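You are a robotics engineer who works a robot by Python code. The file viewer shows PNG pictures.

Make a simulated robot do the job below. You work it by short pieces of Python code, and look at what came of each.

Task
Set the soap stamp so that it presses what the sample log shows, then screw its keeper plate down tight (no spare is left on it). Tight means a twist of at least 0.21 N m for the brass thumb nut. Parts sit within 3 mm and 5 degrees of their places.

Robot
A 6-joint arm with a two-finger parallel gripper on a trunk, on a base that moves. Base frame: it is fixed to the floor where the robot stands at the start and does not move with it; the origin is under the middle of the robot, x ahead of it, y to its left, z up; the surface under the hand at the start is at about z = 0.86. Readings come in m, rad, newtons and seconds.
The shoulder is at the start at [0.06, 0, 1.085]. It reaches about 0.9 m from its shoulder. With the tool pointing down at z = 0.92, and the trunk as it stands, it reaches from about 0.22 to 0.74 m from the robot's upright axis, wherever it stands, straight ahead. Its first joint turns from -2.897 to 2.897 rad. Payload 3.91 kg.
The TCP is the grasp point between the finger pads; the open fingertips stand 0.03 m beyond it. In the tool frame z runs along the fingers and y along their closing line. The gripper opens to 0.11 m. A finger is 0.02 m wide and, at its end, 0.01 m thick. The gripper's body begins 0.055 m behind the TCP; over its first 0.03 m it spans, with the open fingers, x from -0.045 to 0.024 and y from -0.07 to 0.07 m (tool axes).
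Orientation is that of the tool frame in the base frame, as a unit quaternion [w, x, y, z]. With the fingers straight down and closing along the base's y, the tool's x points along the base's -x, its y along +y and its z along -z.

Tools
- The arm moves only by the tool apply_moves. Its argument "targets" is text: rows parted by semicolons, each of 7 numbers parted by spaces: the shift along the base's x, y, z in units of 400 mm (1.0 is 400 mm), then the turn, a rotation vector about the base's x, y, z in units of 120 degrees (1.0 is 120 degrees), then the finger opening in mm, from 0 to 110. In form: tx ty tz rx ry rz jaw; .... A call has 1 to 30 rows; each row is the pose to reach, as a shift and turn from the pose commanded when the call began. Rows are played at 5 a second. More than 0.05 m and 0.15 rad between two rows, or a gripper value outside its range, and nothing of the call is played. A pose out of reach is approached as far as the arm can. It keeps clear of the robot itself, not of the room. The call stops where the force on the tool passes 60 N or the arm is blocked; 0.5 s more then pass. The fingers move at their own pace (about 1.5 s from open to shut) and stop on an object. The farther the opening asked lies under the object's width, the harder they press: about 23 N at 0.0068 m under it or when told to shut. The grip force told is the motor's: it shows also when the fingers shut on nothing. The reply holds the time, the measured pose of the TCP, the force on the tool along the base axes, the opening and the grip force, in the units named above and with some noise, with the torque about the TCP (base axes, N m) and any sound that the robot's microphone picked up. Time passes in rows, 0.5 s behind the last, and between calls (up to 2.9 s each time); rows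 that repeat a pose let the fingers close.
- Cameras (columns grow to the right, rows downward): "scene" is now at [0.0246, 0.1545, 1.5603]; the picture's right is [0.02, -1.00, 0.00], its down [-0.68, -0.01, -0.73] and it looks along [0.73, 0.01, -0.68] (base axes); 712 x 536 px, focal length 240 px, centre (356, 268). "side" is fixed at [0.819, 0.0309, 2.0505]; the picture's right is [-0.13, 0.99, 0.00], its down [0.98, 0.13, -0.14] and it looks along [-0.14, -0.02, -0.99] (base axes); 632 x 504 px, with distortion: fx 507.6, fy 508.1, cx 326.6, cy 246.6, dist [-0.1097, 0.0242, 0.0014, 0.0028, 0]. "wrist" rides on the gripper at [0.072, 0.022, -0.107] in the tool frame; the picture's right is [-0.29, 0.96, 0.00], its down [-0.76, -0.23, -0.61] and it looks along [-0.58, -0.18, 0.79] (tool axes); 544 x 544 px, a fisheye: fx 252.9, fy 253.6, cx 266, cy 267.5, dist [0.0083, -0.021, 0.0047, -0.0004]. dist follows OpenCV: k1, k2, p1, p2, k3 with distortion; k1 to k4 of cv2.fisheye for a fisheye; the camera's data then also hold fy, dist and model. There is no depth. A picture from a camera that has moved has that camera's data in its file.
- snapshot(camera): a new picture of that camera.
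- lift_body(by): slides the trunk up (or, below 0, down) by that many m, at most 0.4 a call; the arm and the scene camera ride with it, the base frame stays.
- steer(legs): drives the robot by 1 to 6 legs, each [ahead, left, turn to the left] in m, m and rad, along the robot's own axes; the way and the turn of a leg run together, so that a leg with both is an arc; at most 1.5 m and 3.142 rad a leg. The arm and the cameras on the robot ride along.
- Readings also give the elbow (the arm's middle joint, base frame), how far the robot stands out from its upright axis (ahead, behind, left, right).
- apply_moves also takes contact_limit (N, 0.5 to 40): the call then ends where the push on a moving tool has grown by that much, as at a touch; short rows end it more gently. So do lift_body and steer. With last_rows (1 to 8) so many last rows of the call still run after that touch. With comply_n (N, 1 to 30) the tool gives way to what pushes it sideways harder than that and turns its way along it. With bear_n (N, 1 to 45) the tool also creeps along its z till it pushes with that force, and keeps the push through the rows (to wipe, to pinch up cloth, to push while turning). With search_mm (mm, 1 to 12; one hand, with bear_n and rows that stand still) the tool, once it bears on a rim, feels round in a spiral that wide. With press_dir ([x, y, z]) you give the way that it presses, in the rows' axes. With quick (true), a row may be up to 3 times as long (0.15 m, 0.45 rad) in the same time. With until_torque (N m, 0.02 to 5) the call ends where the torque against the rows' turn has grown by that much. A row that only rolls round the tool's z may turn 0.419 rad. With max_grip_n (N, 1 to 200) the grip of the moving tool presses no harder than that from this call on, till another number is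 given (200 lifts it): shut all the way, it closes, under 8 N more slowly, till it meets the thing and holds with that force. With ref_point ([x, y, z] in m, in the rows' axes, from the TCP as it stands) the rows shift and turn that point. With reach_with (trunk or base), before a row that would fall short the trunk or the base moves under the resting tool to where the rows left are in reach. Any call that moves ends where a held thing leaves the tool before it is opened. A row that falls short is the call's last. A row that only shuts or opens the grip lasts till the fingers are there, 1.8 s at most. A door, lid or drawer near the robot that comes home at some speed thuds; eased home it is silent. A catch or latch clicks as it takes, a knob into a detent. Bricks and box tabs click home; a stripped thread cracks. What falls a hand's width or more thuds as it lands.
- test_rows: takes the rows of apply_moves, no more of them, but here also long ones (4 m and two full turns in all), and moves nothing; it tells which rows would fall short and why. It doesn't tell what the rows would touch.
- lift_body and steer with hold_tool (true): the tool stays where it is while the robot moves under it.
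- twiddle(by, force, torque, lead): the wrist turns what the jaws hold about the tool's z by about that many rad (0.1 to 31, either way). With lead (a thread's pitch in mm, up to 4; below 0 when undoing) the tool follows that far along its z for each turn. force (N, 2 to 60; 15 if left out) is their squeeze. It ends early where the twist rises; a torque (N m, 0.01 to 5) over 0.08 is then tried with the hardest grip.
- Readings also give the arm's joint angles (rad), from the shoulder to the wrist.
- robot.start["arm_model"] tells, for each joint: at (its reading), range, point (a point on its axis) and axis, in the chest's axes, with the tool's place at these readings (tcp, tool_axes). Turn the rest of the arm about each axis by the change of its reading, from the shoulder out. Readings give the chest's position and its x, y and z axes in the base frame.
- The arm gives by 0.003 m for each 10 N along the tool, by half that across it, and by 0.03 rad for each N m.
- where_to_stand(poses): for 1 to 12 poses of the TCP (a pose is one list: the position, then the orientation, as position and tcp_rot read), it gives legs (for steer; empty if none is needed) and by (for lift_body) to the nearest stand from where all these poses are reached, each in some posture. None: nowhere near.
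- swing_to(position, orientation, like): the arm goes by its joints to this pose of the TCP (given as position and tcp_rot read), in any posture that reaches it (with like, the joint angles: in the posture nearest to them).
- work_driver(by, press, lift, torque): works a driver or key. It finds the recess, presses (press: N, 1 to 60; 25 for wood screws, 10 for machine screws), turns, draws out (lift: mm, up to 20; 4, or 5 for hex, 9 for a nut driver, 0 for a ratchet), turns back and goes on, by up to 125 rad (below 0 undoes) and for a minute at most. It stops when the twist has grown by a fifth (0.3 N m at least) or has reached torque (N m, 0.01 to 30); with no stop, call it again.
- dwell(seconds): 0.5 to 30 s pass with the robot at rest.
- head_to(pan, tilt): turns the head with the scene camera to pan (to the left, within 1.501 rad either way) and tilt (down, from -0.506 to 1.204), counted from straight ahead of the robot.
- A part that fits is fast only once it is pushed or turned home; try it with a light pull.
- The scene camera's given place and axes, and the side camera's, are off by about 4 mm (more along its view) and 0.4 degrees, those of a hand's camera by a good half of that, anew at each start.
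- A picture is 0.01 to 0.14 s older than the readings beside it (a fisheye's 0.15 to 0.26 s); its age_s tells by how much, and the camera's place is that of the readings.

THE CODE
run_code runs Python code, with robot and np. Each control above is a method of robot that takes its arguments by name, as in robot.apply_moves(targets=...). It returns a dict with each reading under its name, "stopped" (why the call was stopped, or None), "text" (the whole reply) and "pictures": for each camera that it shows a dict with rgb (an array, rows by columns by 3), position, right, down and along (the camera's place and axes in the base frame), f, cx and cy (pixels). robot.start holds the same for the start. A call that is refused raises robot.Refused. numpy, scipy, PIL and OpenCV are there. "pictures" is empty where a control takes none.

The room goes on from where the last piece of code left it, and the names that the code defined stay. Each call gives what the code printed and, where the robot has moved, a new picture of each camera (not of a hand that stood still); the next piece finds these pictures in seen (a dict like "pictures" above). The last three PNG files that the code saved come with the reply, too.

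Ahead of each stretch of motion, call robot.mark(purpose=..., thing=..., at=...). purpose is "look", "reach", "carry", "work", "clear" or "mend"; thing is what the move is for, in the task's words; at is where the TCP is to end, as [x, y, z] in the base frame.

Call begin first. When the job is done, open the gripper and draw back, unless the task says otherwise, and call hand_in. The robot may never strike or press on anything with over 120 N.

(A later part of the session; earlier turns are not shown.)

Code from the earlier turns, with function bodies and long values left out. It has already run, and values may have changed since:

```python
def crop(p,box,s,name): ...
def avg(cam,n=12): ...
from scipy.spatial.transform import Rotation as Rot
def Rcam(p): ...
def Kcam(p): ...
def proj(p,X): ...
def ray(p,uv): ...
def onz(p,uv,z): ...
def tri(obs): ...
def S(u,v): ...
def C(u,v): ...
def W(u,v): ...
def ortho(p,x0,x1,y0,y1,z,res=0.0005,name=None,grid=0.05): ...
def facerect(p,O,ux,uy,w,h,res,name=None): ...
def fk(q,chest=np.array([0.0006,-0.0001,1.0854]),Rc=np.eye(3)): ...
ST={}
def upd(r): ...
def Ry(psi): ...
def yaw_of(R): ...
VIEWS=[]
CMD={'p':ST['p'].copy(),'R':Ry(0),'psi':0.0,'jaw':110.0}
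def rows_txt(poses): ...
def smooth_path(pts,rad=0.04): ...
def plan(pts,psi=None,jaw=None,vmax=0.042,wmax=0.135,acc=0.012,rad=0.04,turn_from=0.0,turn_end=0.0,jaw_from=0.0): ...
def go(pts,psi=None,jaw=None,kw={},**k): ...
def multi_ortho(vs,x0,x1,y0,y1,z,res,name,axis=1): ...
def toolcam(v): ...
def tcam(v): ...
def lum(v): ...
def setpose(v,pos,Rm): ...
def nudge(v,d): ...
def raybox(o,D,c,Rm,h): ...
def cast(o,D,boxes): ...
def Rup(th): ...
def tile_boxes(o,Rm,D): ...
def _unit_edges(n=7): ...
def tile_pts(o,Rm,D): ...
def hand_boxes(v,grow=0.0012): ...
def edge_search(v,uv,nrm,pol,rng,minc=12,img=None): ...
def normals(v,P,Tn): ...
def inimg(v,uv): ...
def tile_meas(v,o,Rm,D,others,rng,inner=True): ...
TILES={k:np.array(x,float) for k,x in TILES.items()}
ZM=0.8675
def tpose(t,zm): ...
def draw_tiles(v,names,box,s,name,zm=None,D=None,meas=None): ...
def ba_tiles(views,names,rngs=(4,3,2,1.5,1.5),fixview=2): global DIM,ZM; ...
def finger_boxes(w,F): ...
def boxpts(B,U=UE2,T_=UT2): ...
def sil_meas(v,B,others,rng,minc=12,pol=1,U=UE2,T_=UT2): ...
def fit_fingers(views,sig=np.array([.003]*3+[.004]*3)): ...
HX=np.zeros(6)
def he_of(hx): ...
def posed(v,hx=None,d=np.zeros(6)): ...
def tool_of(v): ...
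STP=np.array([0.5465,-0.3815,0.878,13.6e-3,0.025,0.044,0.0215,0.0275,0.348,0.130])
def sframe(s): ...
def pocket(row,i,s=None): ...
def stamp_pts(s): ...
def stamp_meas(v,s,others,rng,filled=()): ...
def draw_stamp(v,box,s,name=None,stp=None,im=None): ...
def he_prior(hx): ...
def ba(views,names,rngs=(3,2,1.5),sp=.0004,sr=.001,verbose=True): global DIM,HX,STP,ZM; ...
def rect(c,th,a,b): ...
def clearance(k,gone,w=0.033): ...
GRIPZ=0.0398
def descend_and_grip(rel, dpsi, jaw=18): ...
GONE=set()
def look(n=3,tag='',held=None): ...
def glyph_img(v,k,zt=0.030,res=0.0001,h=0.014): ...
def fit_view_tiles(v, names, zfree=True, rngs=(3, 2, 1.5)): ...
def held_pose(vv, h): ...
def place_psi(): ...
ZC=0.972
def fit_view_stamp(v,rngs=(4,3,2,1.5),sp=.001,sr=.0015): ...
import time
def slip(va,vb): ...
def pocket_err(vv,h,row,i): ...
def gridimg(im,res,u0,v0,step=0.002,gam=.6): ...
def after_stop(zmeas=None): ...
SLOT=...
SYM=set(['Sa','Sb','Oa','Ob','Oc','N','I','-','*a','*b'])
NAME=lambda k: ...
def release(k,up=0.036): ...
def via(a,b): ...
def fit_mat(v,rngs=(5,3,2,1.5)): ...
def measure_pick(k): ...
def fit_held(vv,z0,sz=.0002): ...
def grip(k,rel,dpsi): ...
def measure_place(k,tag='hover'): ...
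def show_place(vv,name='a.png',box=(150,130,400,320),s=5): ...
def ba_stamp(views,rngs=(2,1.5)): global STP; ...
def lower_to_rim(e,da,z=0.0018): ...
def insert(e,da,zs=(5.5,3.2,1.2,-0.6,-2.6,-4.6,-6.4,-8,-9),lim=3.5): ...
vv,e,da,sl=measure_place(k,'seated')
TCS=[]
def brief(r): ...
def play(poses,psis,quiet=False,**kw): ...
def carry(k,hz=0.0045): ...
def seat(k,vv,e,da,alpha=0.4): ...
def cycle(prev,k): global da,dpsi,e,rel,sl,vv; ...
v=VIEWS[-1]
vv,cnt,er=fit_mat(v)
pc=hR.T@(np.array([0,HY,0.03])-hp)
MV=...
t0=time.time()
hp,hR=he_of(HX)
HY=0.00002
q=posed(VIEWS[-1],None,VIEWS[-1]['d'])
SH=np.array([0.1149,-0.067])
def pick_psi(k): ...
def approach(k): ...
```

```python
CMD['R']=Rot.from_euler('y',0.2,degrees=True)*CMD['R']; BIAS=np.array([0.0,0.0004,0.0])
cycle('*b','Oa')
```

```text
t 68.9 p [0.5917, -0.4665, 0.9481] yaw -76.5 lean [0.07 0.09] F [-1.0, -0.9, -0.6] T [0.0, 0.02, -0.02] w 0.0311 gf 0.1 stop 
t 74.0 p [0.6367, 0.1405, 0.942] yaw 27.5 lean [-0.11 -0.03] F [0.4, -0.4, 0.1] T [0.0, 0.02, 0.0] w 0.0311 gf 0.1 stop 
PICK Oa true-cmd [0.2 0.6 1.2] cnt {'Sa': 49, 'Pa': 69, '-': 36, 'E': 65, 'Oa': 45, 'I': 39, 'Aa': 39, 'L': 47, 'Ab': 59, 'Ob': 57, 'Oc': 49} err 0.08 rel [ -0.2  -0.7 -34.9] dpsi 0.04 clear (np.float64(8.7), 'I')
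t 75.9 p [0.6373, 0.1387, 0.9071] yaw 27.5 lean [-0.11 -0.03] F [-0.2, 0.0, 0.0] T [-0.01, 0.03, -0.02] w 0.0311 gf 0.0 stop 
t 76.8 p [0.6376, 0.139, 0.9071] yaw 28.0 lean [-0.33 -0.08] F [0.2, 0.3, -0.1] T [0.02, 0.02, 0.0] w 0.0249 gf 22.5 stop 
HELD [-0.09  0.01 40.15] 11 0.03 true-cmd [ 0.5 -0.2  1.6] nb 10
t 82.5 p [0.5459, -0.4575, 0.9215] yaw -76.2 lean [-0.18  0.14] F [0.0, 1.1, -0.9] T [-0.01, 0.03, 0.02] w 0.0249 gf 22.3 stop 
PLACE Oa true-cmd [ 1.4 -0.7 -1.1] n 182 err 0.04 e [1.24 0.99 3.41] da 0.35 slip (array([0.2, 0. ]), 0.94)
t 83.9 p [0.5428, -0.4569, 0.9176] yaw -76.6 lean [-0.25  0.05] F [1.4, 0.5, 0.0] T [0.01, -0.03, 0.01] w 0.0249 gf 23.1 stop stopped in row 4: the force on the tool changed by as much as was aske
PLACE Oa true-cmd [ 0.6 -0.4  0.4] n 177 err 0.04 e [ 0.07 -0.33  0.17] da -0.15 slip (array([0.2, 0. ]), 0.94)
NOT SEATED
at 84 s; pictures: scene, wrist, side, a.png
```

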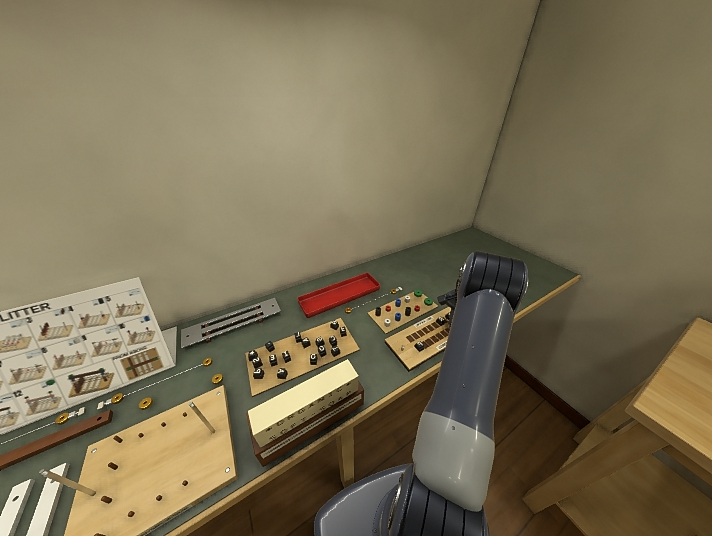

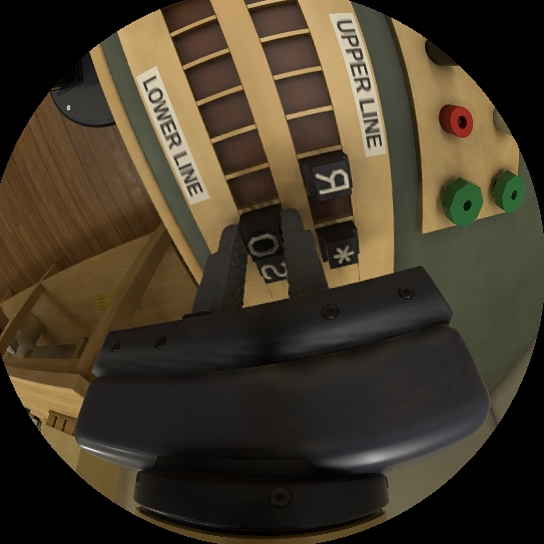

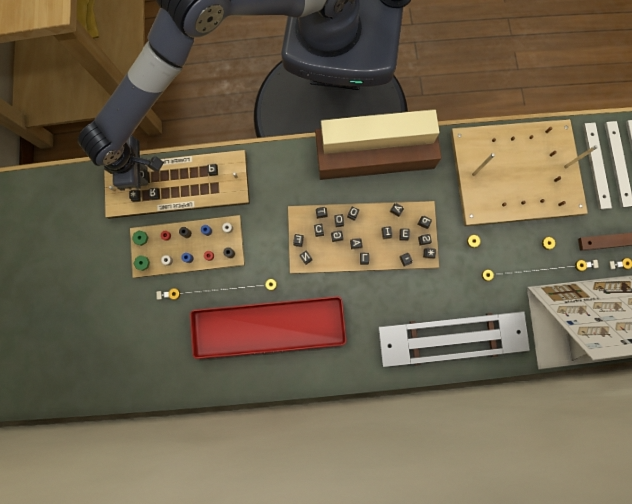

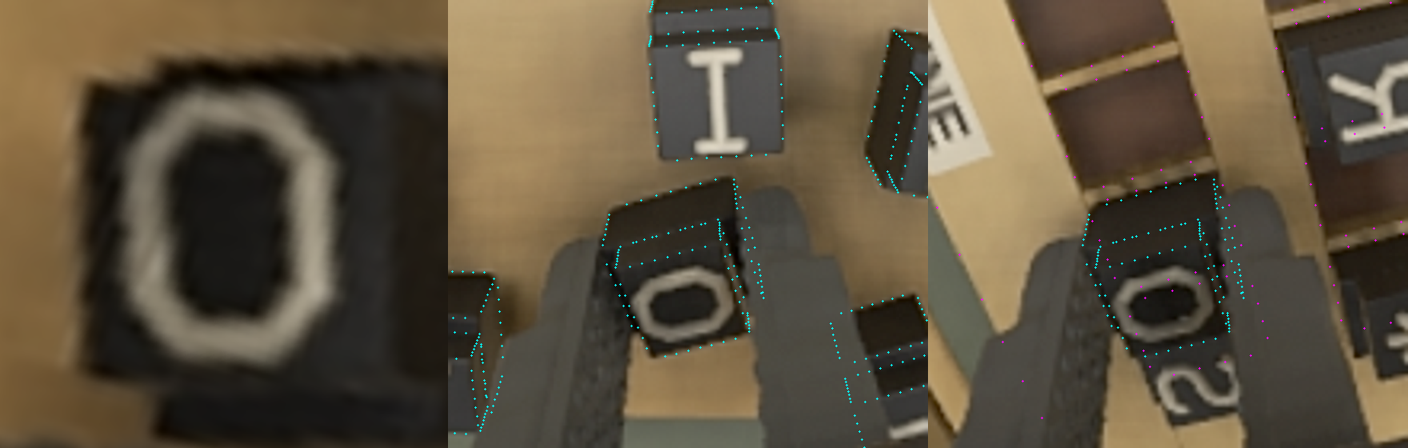

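```python
AIM=np.array([-0.00015,0.00025,0.0])
def reseat(k,vv,e,da):
    e2=e-AIM; r=insert(e2,0,zs=(e[2]*1e3-0.51,-1.5,-3.2,-5,-6.6,-8,-9)); vv,e,da,sl=measure_place(k,'seated')
    if r['stopped']: CMD['p'][2]=vv['TP'][2]
    return vv,e,da,sl
vv,e,da,sl=reseat('Oa',vv,e,da); show_place(vv);
```

```text
t 85.7 p [0.5441, -0.4553, 0.9119] yaw -76.6 lean [-0.25  0.05] F [-0.4, -0.1, -0.3] T [0.0, 0.02, 0.0] w 0.0249 gf 22.4 stop stopped in row 7: the force on the tool changed by as much as was aske
PLACE Oa true-cmd [0.1 0.1 0.5] n 175 err 0.03 e [-0.7  -0.06 -5.42] da -0.16 slip (array([0., 0.]), 0.92)
at 86 s; pictures: scene, wrist, side, a.png
```

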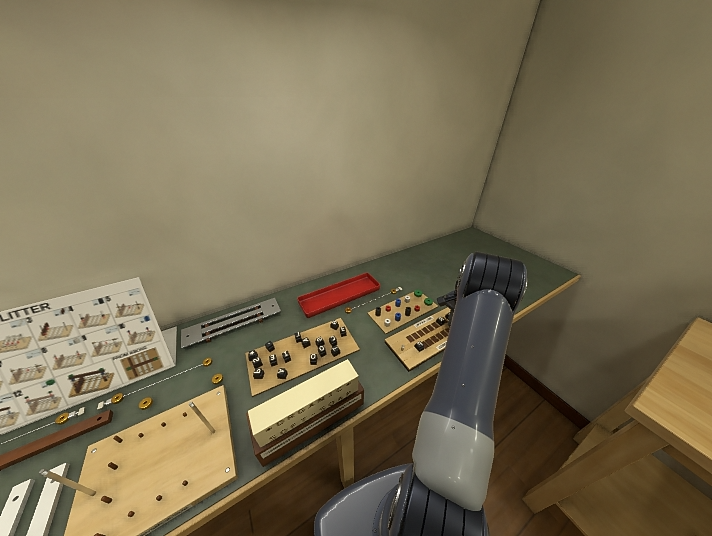

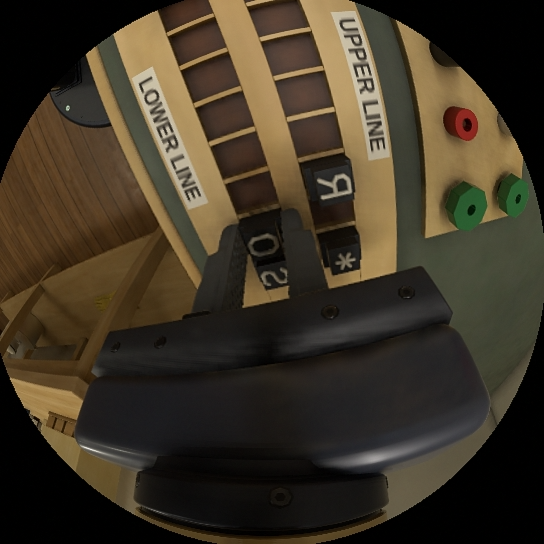

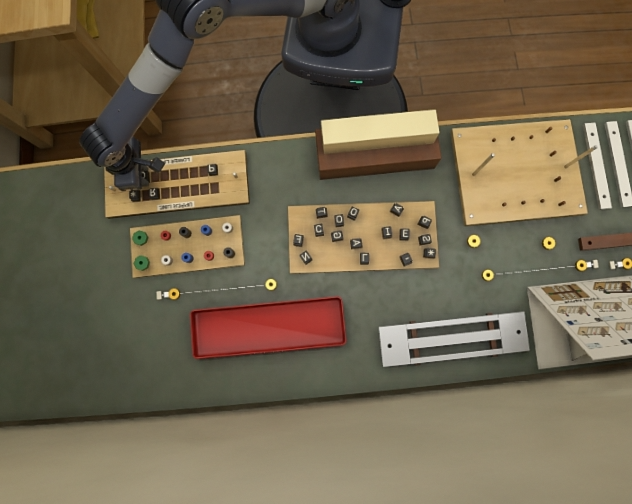

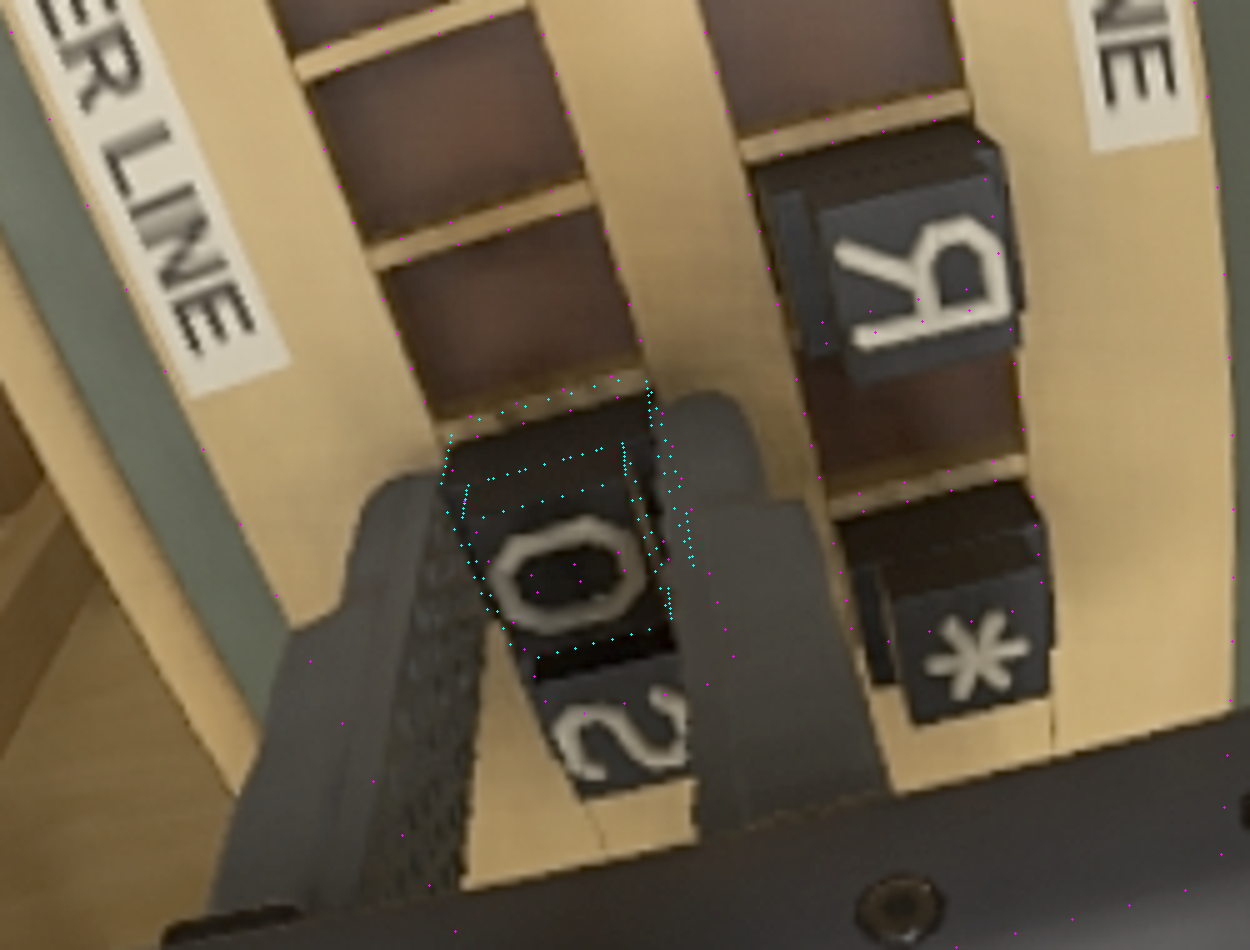

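```python
def seat(k,vv,e,da,alpha=0.45):
    So,SR=sframe(STP); tc=vv['TP']-CMD['p']; e2=e-AIM; e2[:2]-=alpha*(SR.T@(tc-BIAS))[:2]
    z=e[2]*1e3; zs=[z-0.51]+[a for a in(4.2,2.3,0.7,-1.0,-3,-5,-6.6,-8,-9) if a<z-1.0]
    r=insert(e2,da if abs(da)>0.6 else 0,zs=zs); vv,e,da,sl=measure_place(k,'seated'); TCS.append((k,tc,vv['TP']-CMD['p'],e.copy()))
    if r['stopped']: CMD['p'][2]=vv['TP'][2]
    if -0.001<e[2]<0.002 and np.abs(sl[0]).max()<=0.6 and np.abs(e[:2]).max()<0.002:
        print('on the rim; easing over'); vv,e,da,sl=reseat(k,vv,e,da)
    return vv,e,da,sl
BIAS=np.array([0.0003,0.0002,0.0])
cycle('Oa','G')
```

```text
t 87.5 p [0.5458, -0.455, 0.9485] yaw -76.6 lean [-0.09  0.07] F [-0.3, 0.9, 0.8] T [0.02, 0.07, 0.02] w 0.0308 gf 0.1 stop 
t 92.3 p [0.6236, 0.0234, 0.9413] yaw 17.9 lean [-0.13  0.1 ] F [0.0, -0.4, 0.0] T [0.01, 0.02, -0.04] w 0.0308 gf 0.1 stop 
PICK G true-cmd [-0.4 -0.1  0.2] cnt {'Ab': 30, 'Ob': 35, 'Oc': 46, 'G': 42, 'C': 63, 'T': 45} err 0.15 rel [  0.3   0.1 -33.9] dpsi -0.51 clear (np.float64(3.9), 'C')
t 94.2 p [0.6242, 0.0219, 0.9084] yaw 17.5 lean [-0.23 -0.03] F [0.1, 0.1, -0.9] T [-0.05, 0.0, 0.0] w 0.0308 gf 0.1 stop 
t 94.9 p [0.6242, 0.0213, 0.909] yaw 17.5 lean [-0.23 -0.03] F [0.2, -0.8, -0.3] T [0.0, 0.0, 0.01] w 0.025 gf 22.2 stop 
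HELD [-0.8   0.01 40.05] 13 0.12 true-cmd [-0.7 -1.7  0.5] nb 5
t 99.8 p [0.5747, -0.3992, 0.9221] yaw -76.2 lean [-0.18  0.14] F [0.5, -0.3, -0.3] T [-0.02, -0.01, 0.0] w 0.025 gf 22.1 stop 
PLACE G true-cmd [-0.6 -1.7  0.1] n 187 err 0.04 e [ 1.51 -1.37  4.57] da 0.36 slip (array([-0.2,  0. ]), 0.87)
t 102.0 p [0.5759, -0.3969, 0.9113] yaw -76.4 lean [-0.14 -0.18] F [-0.9, -2.2, 0.1] T [-0.1, 0.02, -0.04] w 0.025 gf 22.6 stop stopped in row 8: the force on the tool changed by as much as was aske
PLACE G true-cmd [0.3 0.4 1.2] n 181 err 0.04 e [-1.    0.91 -5.25] da 0.21 slip (array([-0.2,  0. ]), 0.9)
SEATED
at 102 s; pictures: scene, wrist, side, a.png
```

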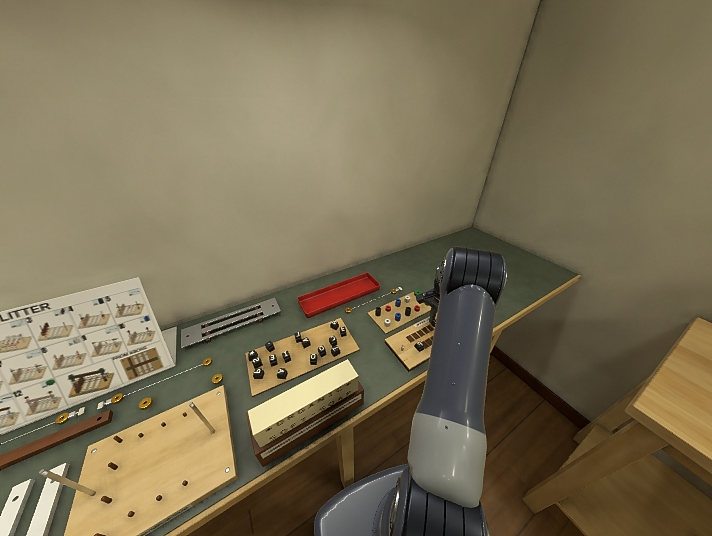

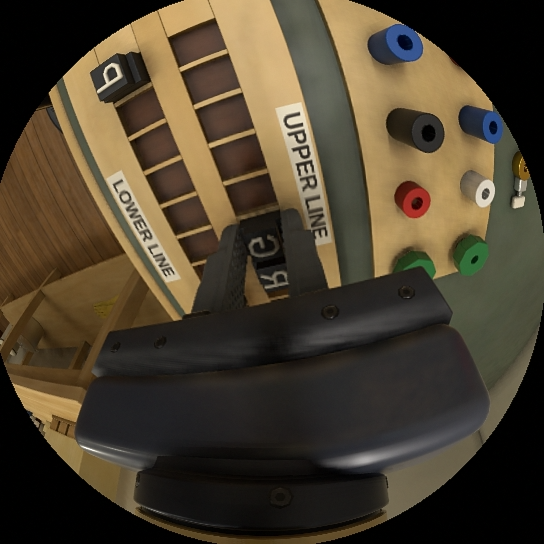

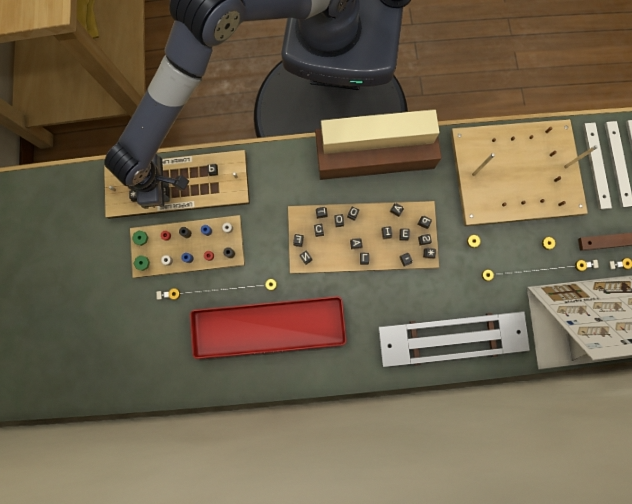

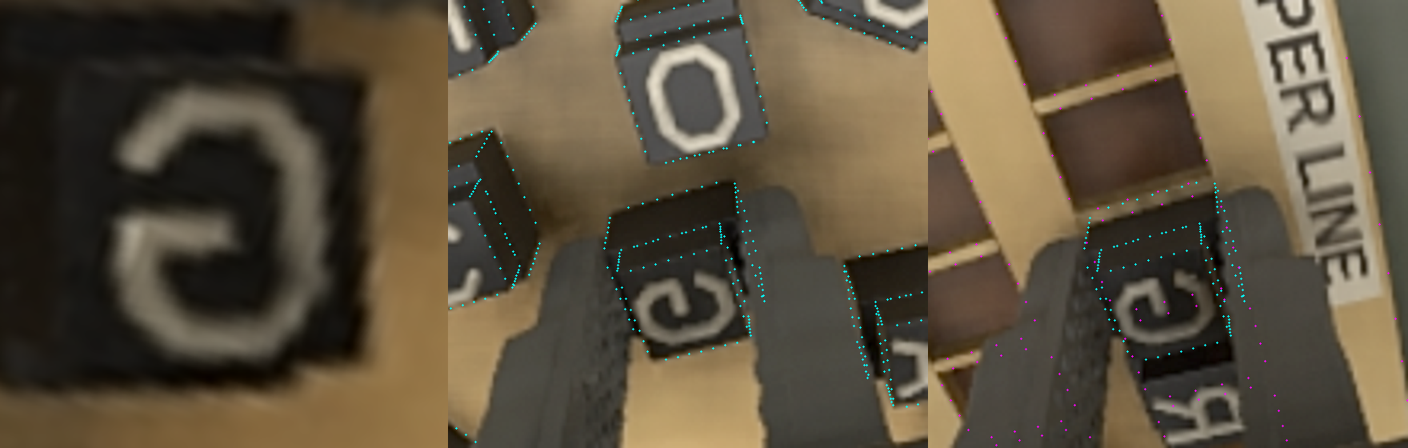

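```python
seat.__defaults__=(0.6,)
cycle('G','Oc')
```

```text
t 104.0 p [0.5774, -0.3964, 0.9481] yaw -76.4 lean [-0.14 -0.18] F [0.8, -0.2, 0.2] T [-0.02, -0.03, 0.01] w 0.031 gf 0.0 stop 
t 107.6 p [0.5851, 0.0239, 0.941] yaw -74.8 lean [-0.07 -0.09] F [-0.5, 0.0, 0.3] T [0.03, -0.01, -0.01] w 0.031 gf 0.1 stop 
PICK Oc true-cmd [-1.2  0.5 -1.2] cnt {'E': 12, 'I': 56, 'Aa': 59, 'L': 53, 'Ab': 63, 'Ob': 49, 'Oc': 45} err 0.10 rel [  1.2  -0.5 -32.5] dpsi 0.08 clear (np.float64(12.8), 'Ob')
t 110.0 p [0.5855, 0.0214, 0.9096] yaw -74.5 lean [-0.07 -0.09] F [0.0, 0.1, 0.8] T [-0.01, 0.01, 0.02] w 0.031 gf 0.1 stop 
t 110.6 p [0.5868, 0.0202, 0.9094] yaw -74.5 lean [-0.14 -0.18] F [1.2, -0.2, 0.1] T [0.03, -0.02, -0.03] w 0.0251 gf 16.0 stop 
HELD [ 2.05  0.01 40.97] 14 0.07 true-cmd [-0.8 -1.9  0. ] nb 5
t 115.5 p [0.5882, -0.4499, 0.9228] yaw -76.4 lean [-0.02  0.16] F [0.3, -0.3, -0.1] T [-0.03, 0.03, 0.01] w 0.0251 gf 22.9 stop 
PLACE Oc true-cmd [ 1.3 -1.5 -0.5] n 174 err 0.03 e [1.78 0.61 4.  ] da 0.26 slip (array([0.2, 0. ]), 0.87)
t 117.7 p [0.5878, -0.4473, 0.9136] yaw -76.4 lean [-0.14 -0.18] F [-1.2, -2.9, -0.7] T [-0.09, 0.03, 0.0] w 0.0251 gf 22.7 stop stopped in row 8: the force on the tool changed by as much as was aske
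PLACE Oc true-cmd [ 0.9  0.6 -0.3] n 170 err 0.04 e [-1.04  0.55 -5.36] da 0.24 slip (array([0.2, 0. ]), 0.72)
SEATED
at 118 s; pictures: scene, wrist, side, a.png
```

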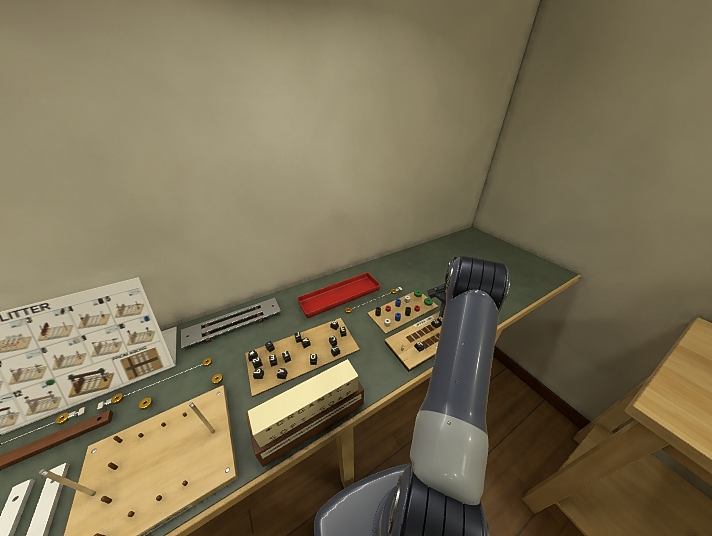

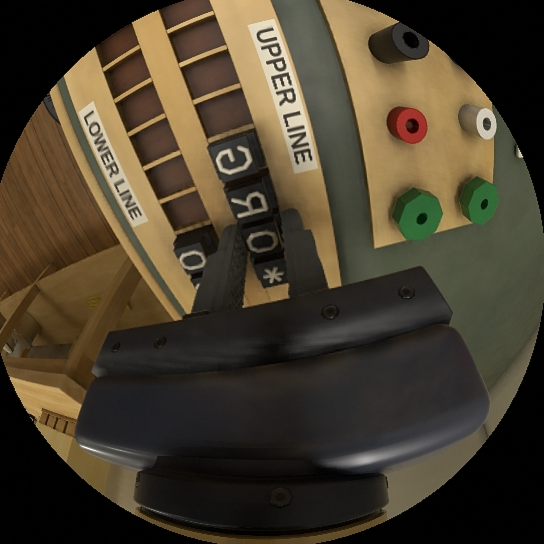

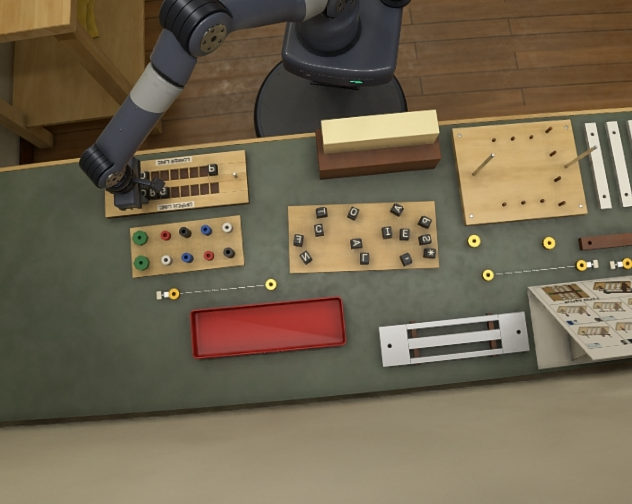

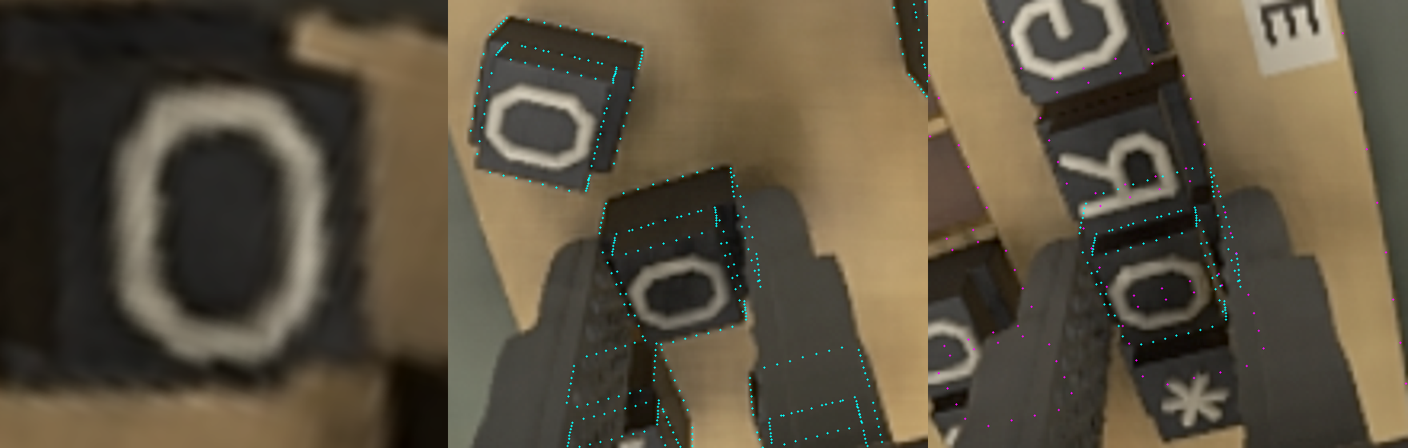

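```python
BIAS=np.array([0.0005,0.0003,0.0]); seat.__defaults__=(0.65,)
def approach(k):
    o=tpose(TILES[k],ZM)[0]; robot.mark(purpose="reach",thing=NAME(k),at=(o+[0,0,GRIPZ]).tolist())
    p0=CMD['p']; hv=np.array([o[0]+0.0003,o[1]+0.0005,0.942]) 
    r=go([[p0[0],p0[1],ZC]]+via(p0,hv)+[[hv[0],hv[1],ZC],hv],psi=pick_psi(k),jaw=31,rad=0.03,turn_end=0.012,acc=0.008)
    assert not r['stopped'] and 'out of reach' not in r['text']
    vv,rel,dpsi,cnt=measure_pick(k); tc=vv['TP']-CMD['p']; rel[:2]+=np.array([0.2,0.75])*(tc[:2]-[-0.0004,-0.001])
    return vv,rel,dpsi,cnt
cycle('Oc','F')
```

```text
t 119.5 p [0.5866, -0.4474, 0.9482] yaw -76.4 lean [-0.07 -0.09] F [0.8, 0.4, -0.9] T [-0.03, -0.03, 0.01] w 0.0309 gf 0.1 stop 
t 124.9 p [0.6442, -0.0623, 0.9439] yaw 89.5 lean [0.08 0.08] F [-0.1, 0.3, -0.3] T [-0.01, 0.0, -0.01] w 0.0309 gf 0.0 stop 
PICK F true-cmd [-1.1  0.5  0.8] cnt {'C': 24, 'N': 6, 'F': 48} err 0.06 rel [  0.8  -1.1 -34.6] dpsi -0.08 clear (np.float64(4.5), 'N')
t 127.2 p [0.6462, -0.0622, 0.9095] yaw 89.4 lean [0.08 0.08] F [-0.4, -0.3, -0.4] T [0.01, 0.02, 0.03] w 0.0309 gf 0.0 stop 
t 127.8 p [0.6459, -0.0626, 0.9097] yaw 89.4 lean [0.   0.16] F [0.3, -1.1, 0.4] T [-0.01, -0.03, -0.05] w 0.0253 gf 16.7 stop 
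HELD [ 0.99  0.02 40.25] 19 0.07 true-cmd [-0.8  0.3  1.3] nb 1
t 133.9 p [0.5389, -0.4343, 0.922] yaw -76.5 lean [-0.21 -0.27] F [-0.5, 0.1, 0.1] T [0.0, 0.02, 0.0] w 0.0253 gf 22.4 stop 
PLACE F true-cmd [-0.6 -0.7  0. ] n 165 err 0.04 e [ 0.9  -1.46  4.52] da 0.05 slip (array([-0.2,  0. ]), 0.9)
t 136.1 p [0.5381, -0.4343, 0.9133] yaw -76.5 lean [-0.14 -0.18] F [0.4, 0.5, -0.1] T [0.03, 0.0, -0.02] w 0.0253 gf 23.0 stop stopped in row 9: the force on the tool changed by as much as was aske
PLACE F true-cmd [-0.2 -0.3 -0.4] n 158 err 0.04 e [-0.08 -0.09 -5.08] da 0.06 slip (array([-0.2,  0. ]), 0.74)
SEATED
at 136 s; pictures: scene, wrist, side, a.png
```

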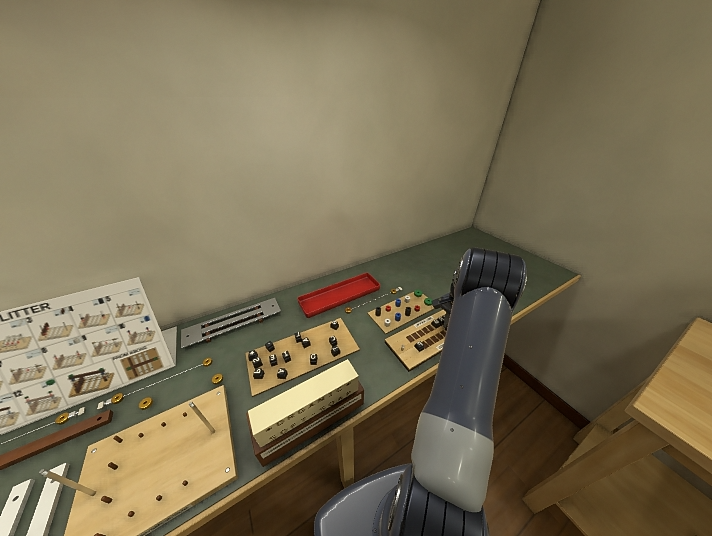

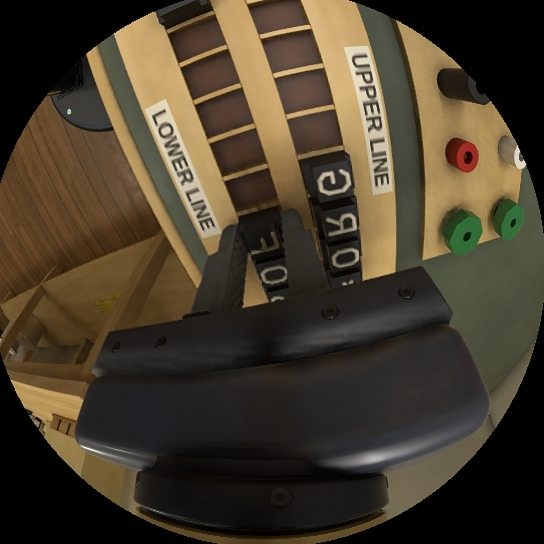

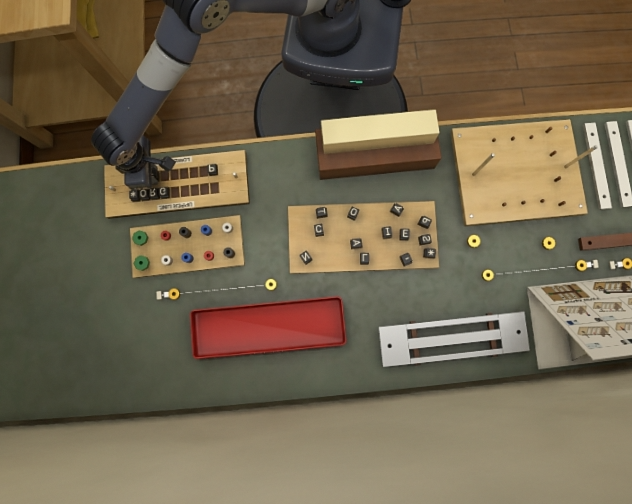

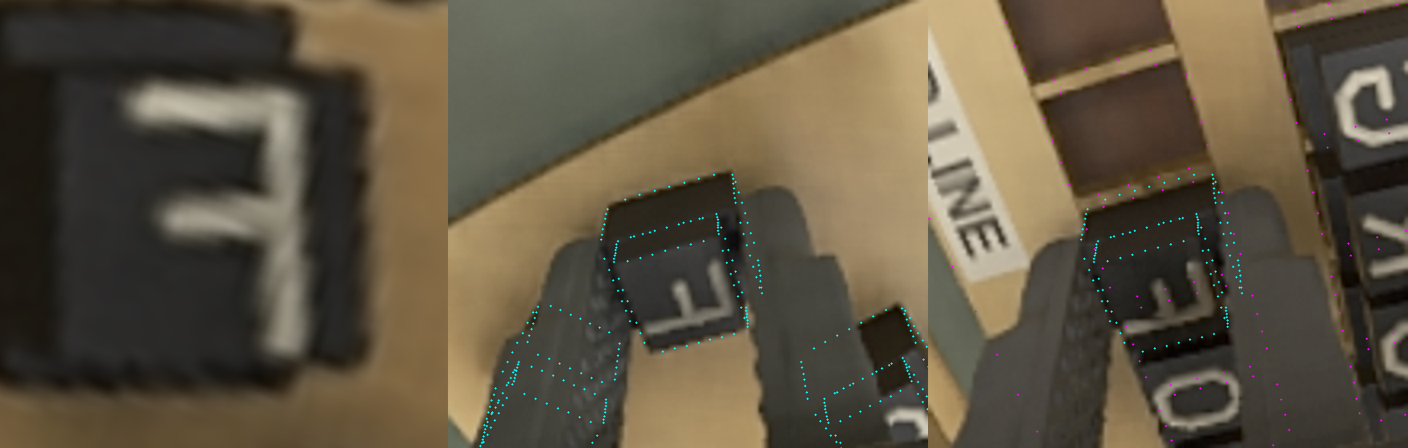

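```python
BIAS=np.array([0.0003,0.0002,0.0]); cycle('F','T')
```

```text
t 138.2 p [0.5388, -0.4324, 0.9493] yaw -76.5 lean [-0.3 -0.2] F [-0.4, 0.1, 0.3] T [0.02, 0.01, -0.02] w 0.0309 gf 0.0 stop 
t 142.6 p [0.5754, -0.02, 0.9427] yaw 17.1 lean [ 0.13 -0.1 ] F [0.4, -0.6, -0.3] T [0.0, -0.02, 0.01] w 0.0309 gf 0.1 stop 
PICK T true-cmd [1.3 0.5 1.2] cnt {'Ob': 62, 'C': 48, 'T': 38} err 0.08 rel [ -1.7  -1.1 -34.9] dpsi -0.63 clear (np.float64(16.7), 'C')
t 144.4 p [0.5728, -0.0208, 0.908] yaw 16.7 lean [-0.1  -0.13] F [0.5, 0.7, -0.2] T [-0.02, 0.01, -0.01] w 0.0309 gf 0.1 stop 
t 145.0 p [0.5731, -0.0187, 0.908] yaw 16.7 lean [-0.1  -0.13] F [0.4, -0.4, -0.5] T [0.01, -0.02, 0.01] w 0.0252 gf 16.7 stop 
HELD [-1.03  0.01 39.83] 9 0.07 true-cmd [-0.2  0.8  1.3] nb 1
t 149.5 p [0.5324, -0.4093, 0.9236] yaw -76.5 lean [-0.09  0.07] F [-0.3, -0.6, -0.6] T [-0.01, 0.01, -0.03] w 0.0249 gf 22.8 stop 
PLACE T true-cmd [ 1.  -0.   0.8] n 164 err 0.04 e [0.33 0.61 5.33] da 0.10 slip (array([0., 0.]), 0.94)
t 151.3 p [0.5325, -0.4094, 0.9166] yaw -76.5 lean [0. 0.] F [0.0, -0.4, -0.6] T [-0.02, -0.02, 0.0] w 0.0249 gf 22.5 stop stopped in row 7: the force on the tool changed by as much as was aske
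PLACE T true-cmd [ 0.2 -1.   0.9] n 160 err 0.04 e [ 0.88 -0.28  0.02] da 0.09 slip (array([0.2, 0. ]), 0.93)
on the rim; easing over
t 153.1 p [0.5321, -0.4083, 0.9112] yaw -76.5 lean [-0.09  0.07] F [0.5, -0.5, 1.9] T [0.01, -0.01, -0.04] w 0.0249 gf 22.4 stop stopped in row 6: the force on the tool changed by as much as was aske
PLACE T true-cmd [ 0.7 -0.3  0.2] n 158 err 0.04 e [-0.7   0.79 -6.11] da 0.10 slip (array([0.2, 0. ]), 0.93)
SEATED
at 153 s; pictures: scene, wrist, side, a.png
```

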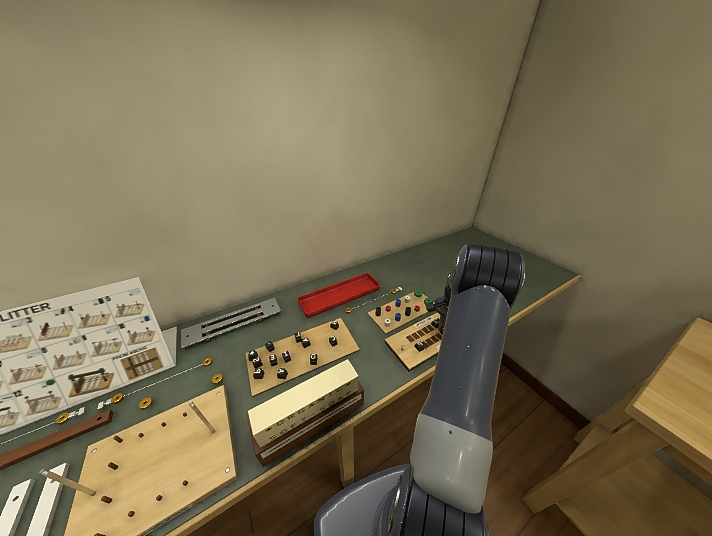

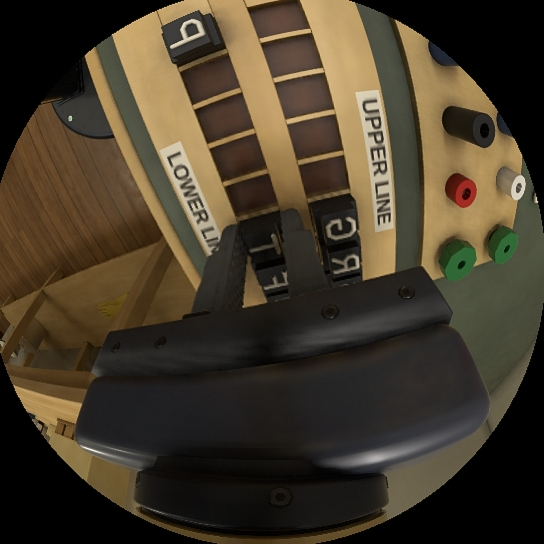

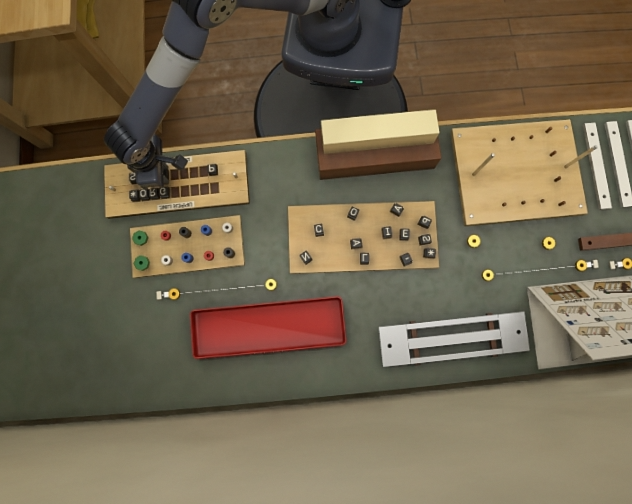

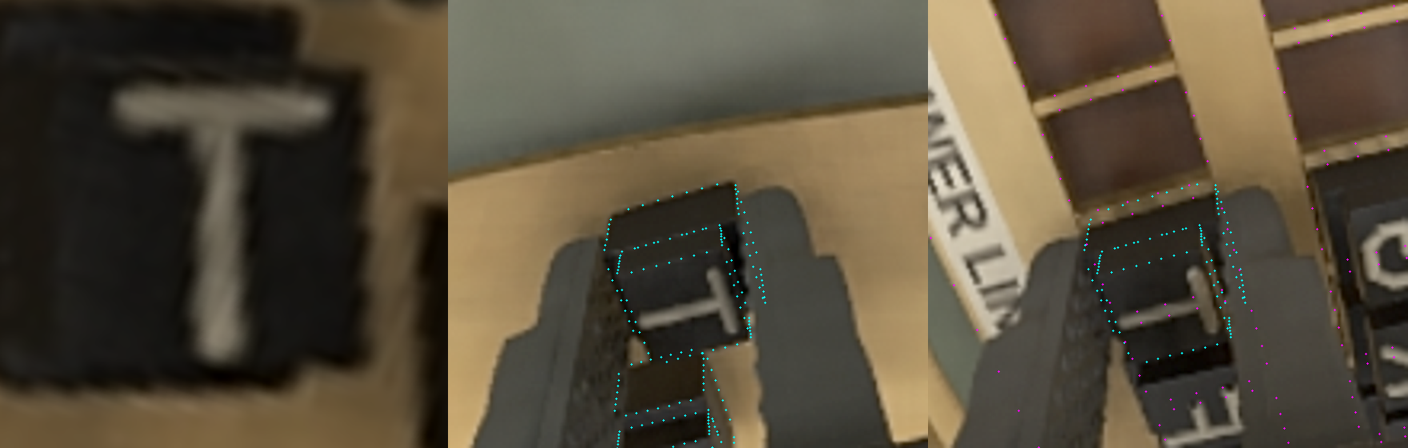

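```python
BIAS=np.array([0.0003,-0.0002,0.0]); AIM=np.array([-0.00025,0.00025,0.0]); cycle('T','-')
```

```text
t 155.5 p [0.5326, -0.4064, 0.9474] yaw -76.5 lean [-0.09  0.07] F [0.4, 0.3, -0.2] T [0.01, -0.04, -0.01] w 0.0309 gf 0.1 stop 
t 160.6 p [0.6551, 0.1889, 0.9426] yaw -59.0 lean [-0.27 -0.24] F [0.0, -0.5, -0.1] T [-0.01, -0.03, -0.01] w 0.0309 gf 0.0 stop 
PICK - true-cmd [-0.6 -0.2  0. ] cnt {'*a': 28, 'Sa': 53, 'Pa': 71, '-': 46, 'E': 60} err 0.08 rel [  0.5  -0.1 -33.8] dpsi -0.07 clear (np.float64(18.0), 'E')
t 162.4 p [0.6566, 0.1898, 0.9085] yaw -59.0 lean [-0.27 -0.24] F [0.3, -0.3, 0.0] T [-0.02, -0.01, -0.01] w 0.0309 gf 0.0 stop 
t 162.9 p [0.6546, 0.1878, 0.9067] yaw -59.0 lean [-0.3   0.17] F [-0.4, 0.2, -0.2] T [0.01, -0.02, 0.0] w 0.0251 gf 16.6 stop 
HELD [-0.72  0.01 39.42] 14 0.10 true-cmd [-1.2 -1.  -0.3] nb 4
t 168.3 p [0.5253, -0.384, 0.9235] yaw -76.4 lean [-0.16 -0.02] F [-0.1, -0.7, 0.1] T [0.0, 0.02, -0.01] w 0.025 gf 22.8 stop 
PLACE - true-cmd [-1.7  0.1  1.3] n 150 err 0.05 e [-0.8  -1.97  5.83] da 0.05 slip (array([0.2, 0.2]), 0.94)
t 170.7 p [0.528, -0.3856, 0.9107] yaw -76.4 lean [-0.25  0.05] F [0.0, 0.6, 0.0] T [0.06, 0.01, -0.03] w 0.025 gf 22.1 stop stopped in row 9: the force on the tool changed by as much as was aske
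PLACE - true-cmd [-0.3  0.   0.7] n 146 err 0.04 e [-0.38  0.29 -5.7 ] da 0.09 slip (array([0.2, 0. ]), 0.93)
SEATED
at 171 s; pictures: scene, wrist, side, a.png
```

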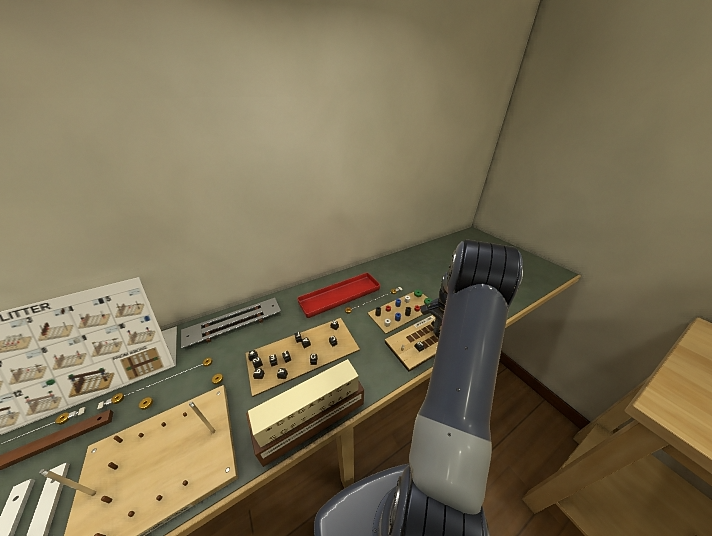

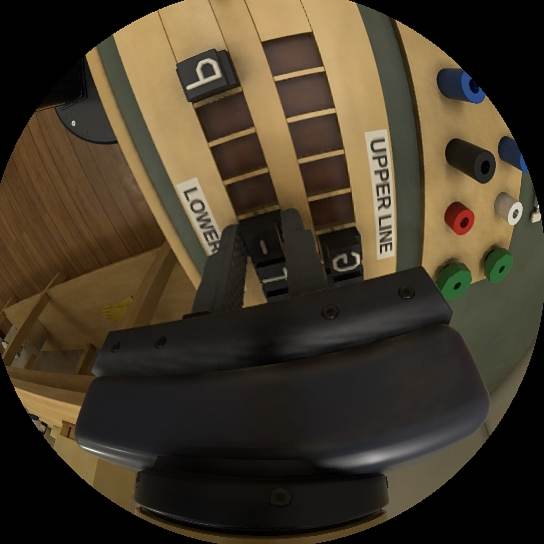

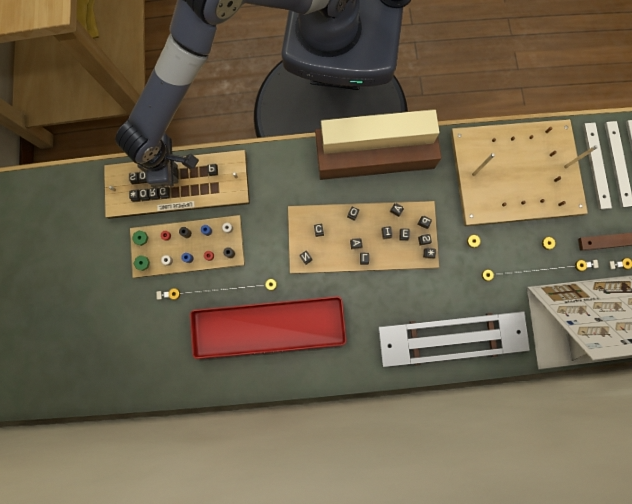

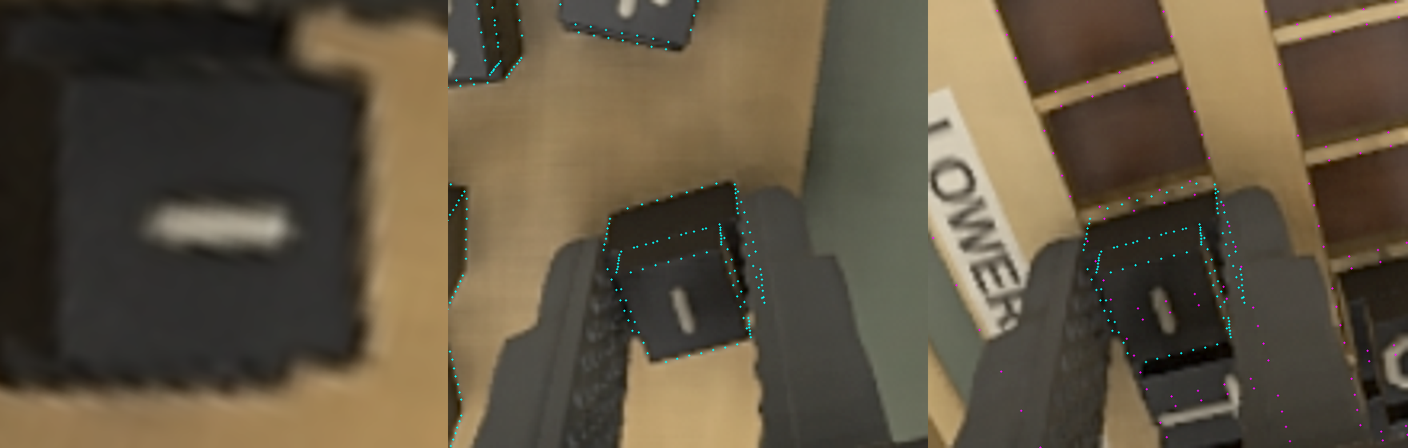

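```python
BIAS=np.array([0.0001,-0.0002,0.0]); cycle('-','Aa')
```

```text
t 172.5 p [0.5293, -0.3846, 0.9481] yaw -76.4 lean [-0.25  0.05] F [0.9, -0.3, 0.0] T [-0.02, -0.01, 0.02] w 0.0314 gf 0.0 stop 
t 177.1 p [0.5425, 0.1533, 0.9404] yaw -23.0 lean [ 0.07 -0.25] F [-0.7, -0.4, -0.9] T [0.01, 0.0, 0.0] w 0.0314 gf 0.0 stop 
PICK Aa true-cmd [-0.9  0.8 -0.8] cnt {'Pa': 57, 'E': 36, 'Aa': 40} err 0.07 rel [  0.3  -1.4 -32.9] dpsi 0.33 clear (np.float64(23.7), 'E')
t 178.8 p [0.5422, 0.1545, 0.9075] yaw -22.4 lean [ 0.07 -0.25] F [-0.1, -0.6, -0.8] T [-0.01, -0.02, -0.02] w 0.0314 gf 0.1 stop 
t 179.4 p [0.5425, 0.1546, 0.9078] yaw -22.4 lean [0.02 0.11] F [-0.5, -0.3, 0.7] T [-0.02, 0.01, 0.01] w 0.0252 gf 16.3 stop 
HELD [-0.14  0.01 39.65] 11 0.06 true-cmd [-0.7 -0.5 -0.8] nb 1
t 184.5 p [0.5685, -0.3763, 0.9196] yaw -76.4 lean [-0.3 -0.2] F [0.3, 1.2, 0.5] T [0.0, 0.0, 0.03] w 0.0251 gf 22.4 stop 
PLACE Aa true-cmd [-0.6 -1.  -0.3] n 140 err 0.04 e [ 0.69 -1.12  4.22] da 0.14 slip (array([-0.4,  0. ]), 0.95)
t 186.3 p [0.57, -0.3738, 0.917] yaw -76.4 lean [-0.3 -0.2] F [0.3, 0.0, -0.6] T [-0.04, -0.03, 0.0] w 0.0251 gf 22.3 stop stopped in row 6: the force on the tool changed by as much as was aske
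PLACE Aa true-cmd [-0.5  0.6  0.4] n 137 err 0.04 e [-1.39  0.2   0.04] da 0.15 slip (array([-0.4,  0. ]), 0.95)
on the rim; easing over
t 188.1 p [0.5696, -0.3758, 0.9121] yaw -76.4 lean [-0.3 -0.2] F [-0.6, -0.2, 0.1] T [0.01, 0.02, -0.02] w 0.0251 gf 22.9 stop stopped in row 7: the force on the tool changed by as much as was aske
PLACE Aa true-cmd [-0.4  0.4 -0.6] n 135 err 0.03 e [ 0.03  0.3  -5.87] da 0.14 slip (array([-0.2,  0. ]), 0.95)
SEATED
at 188 s; pictures: scene, wrist, side, a.png
```

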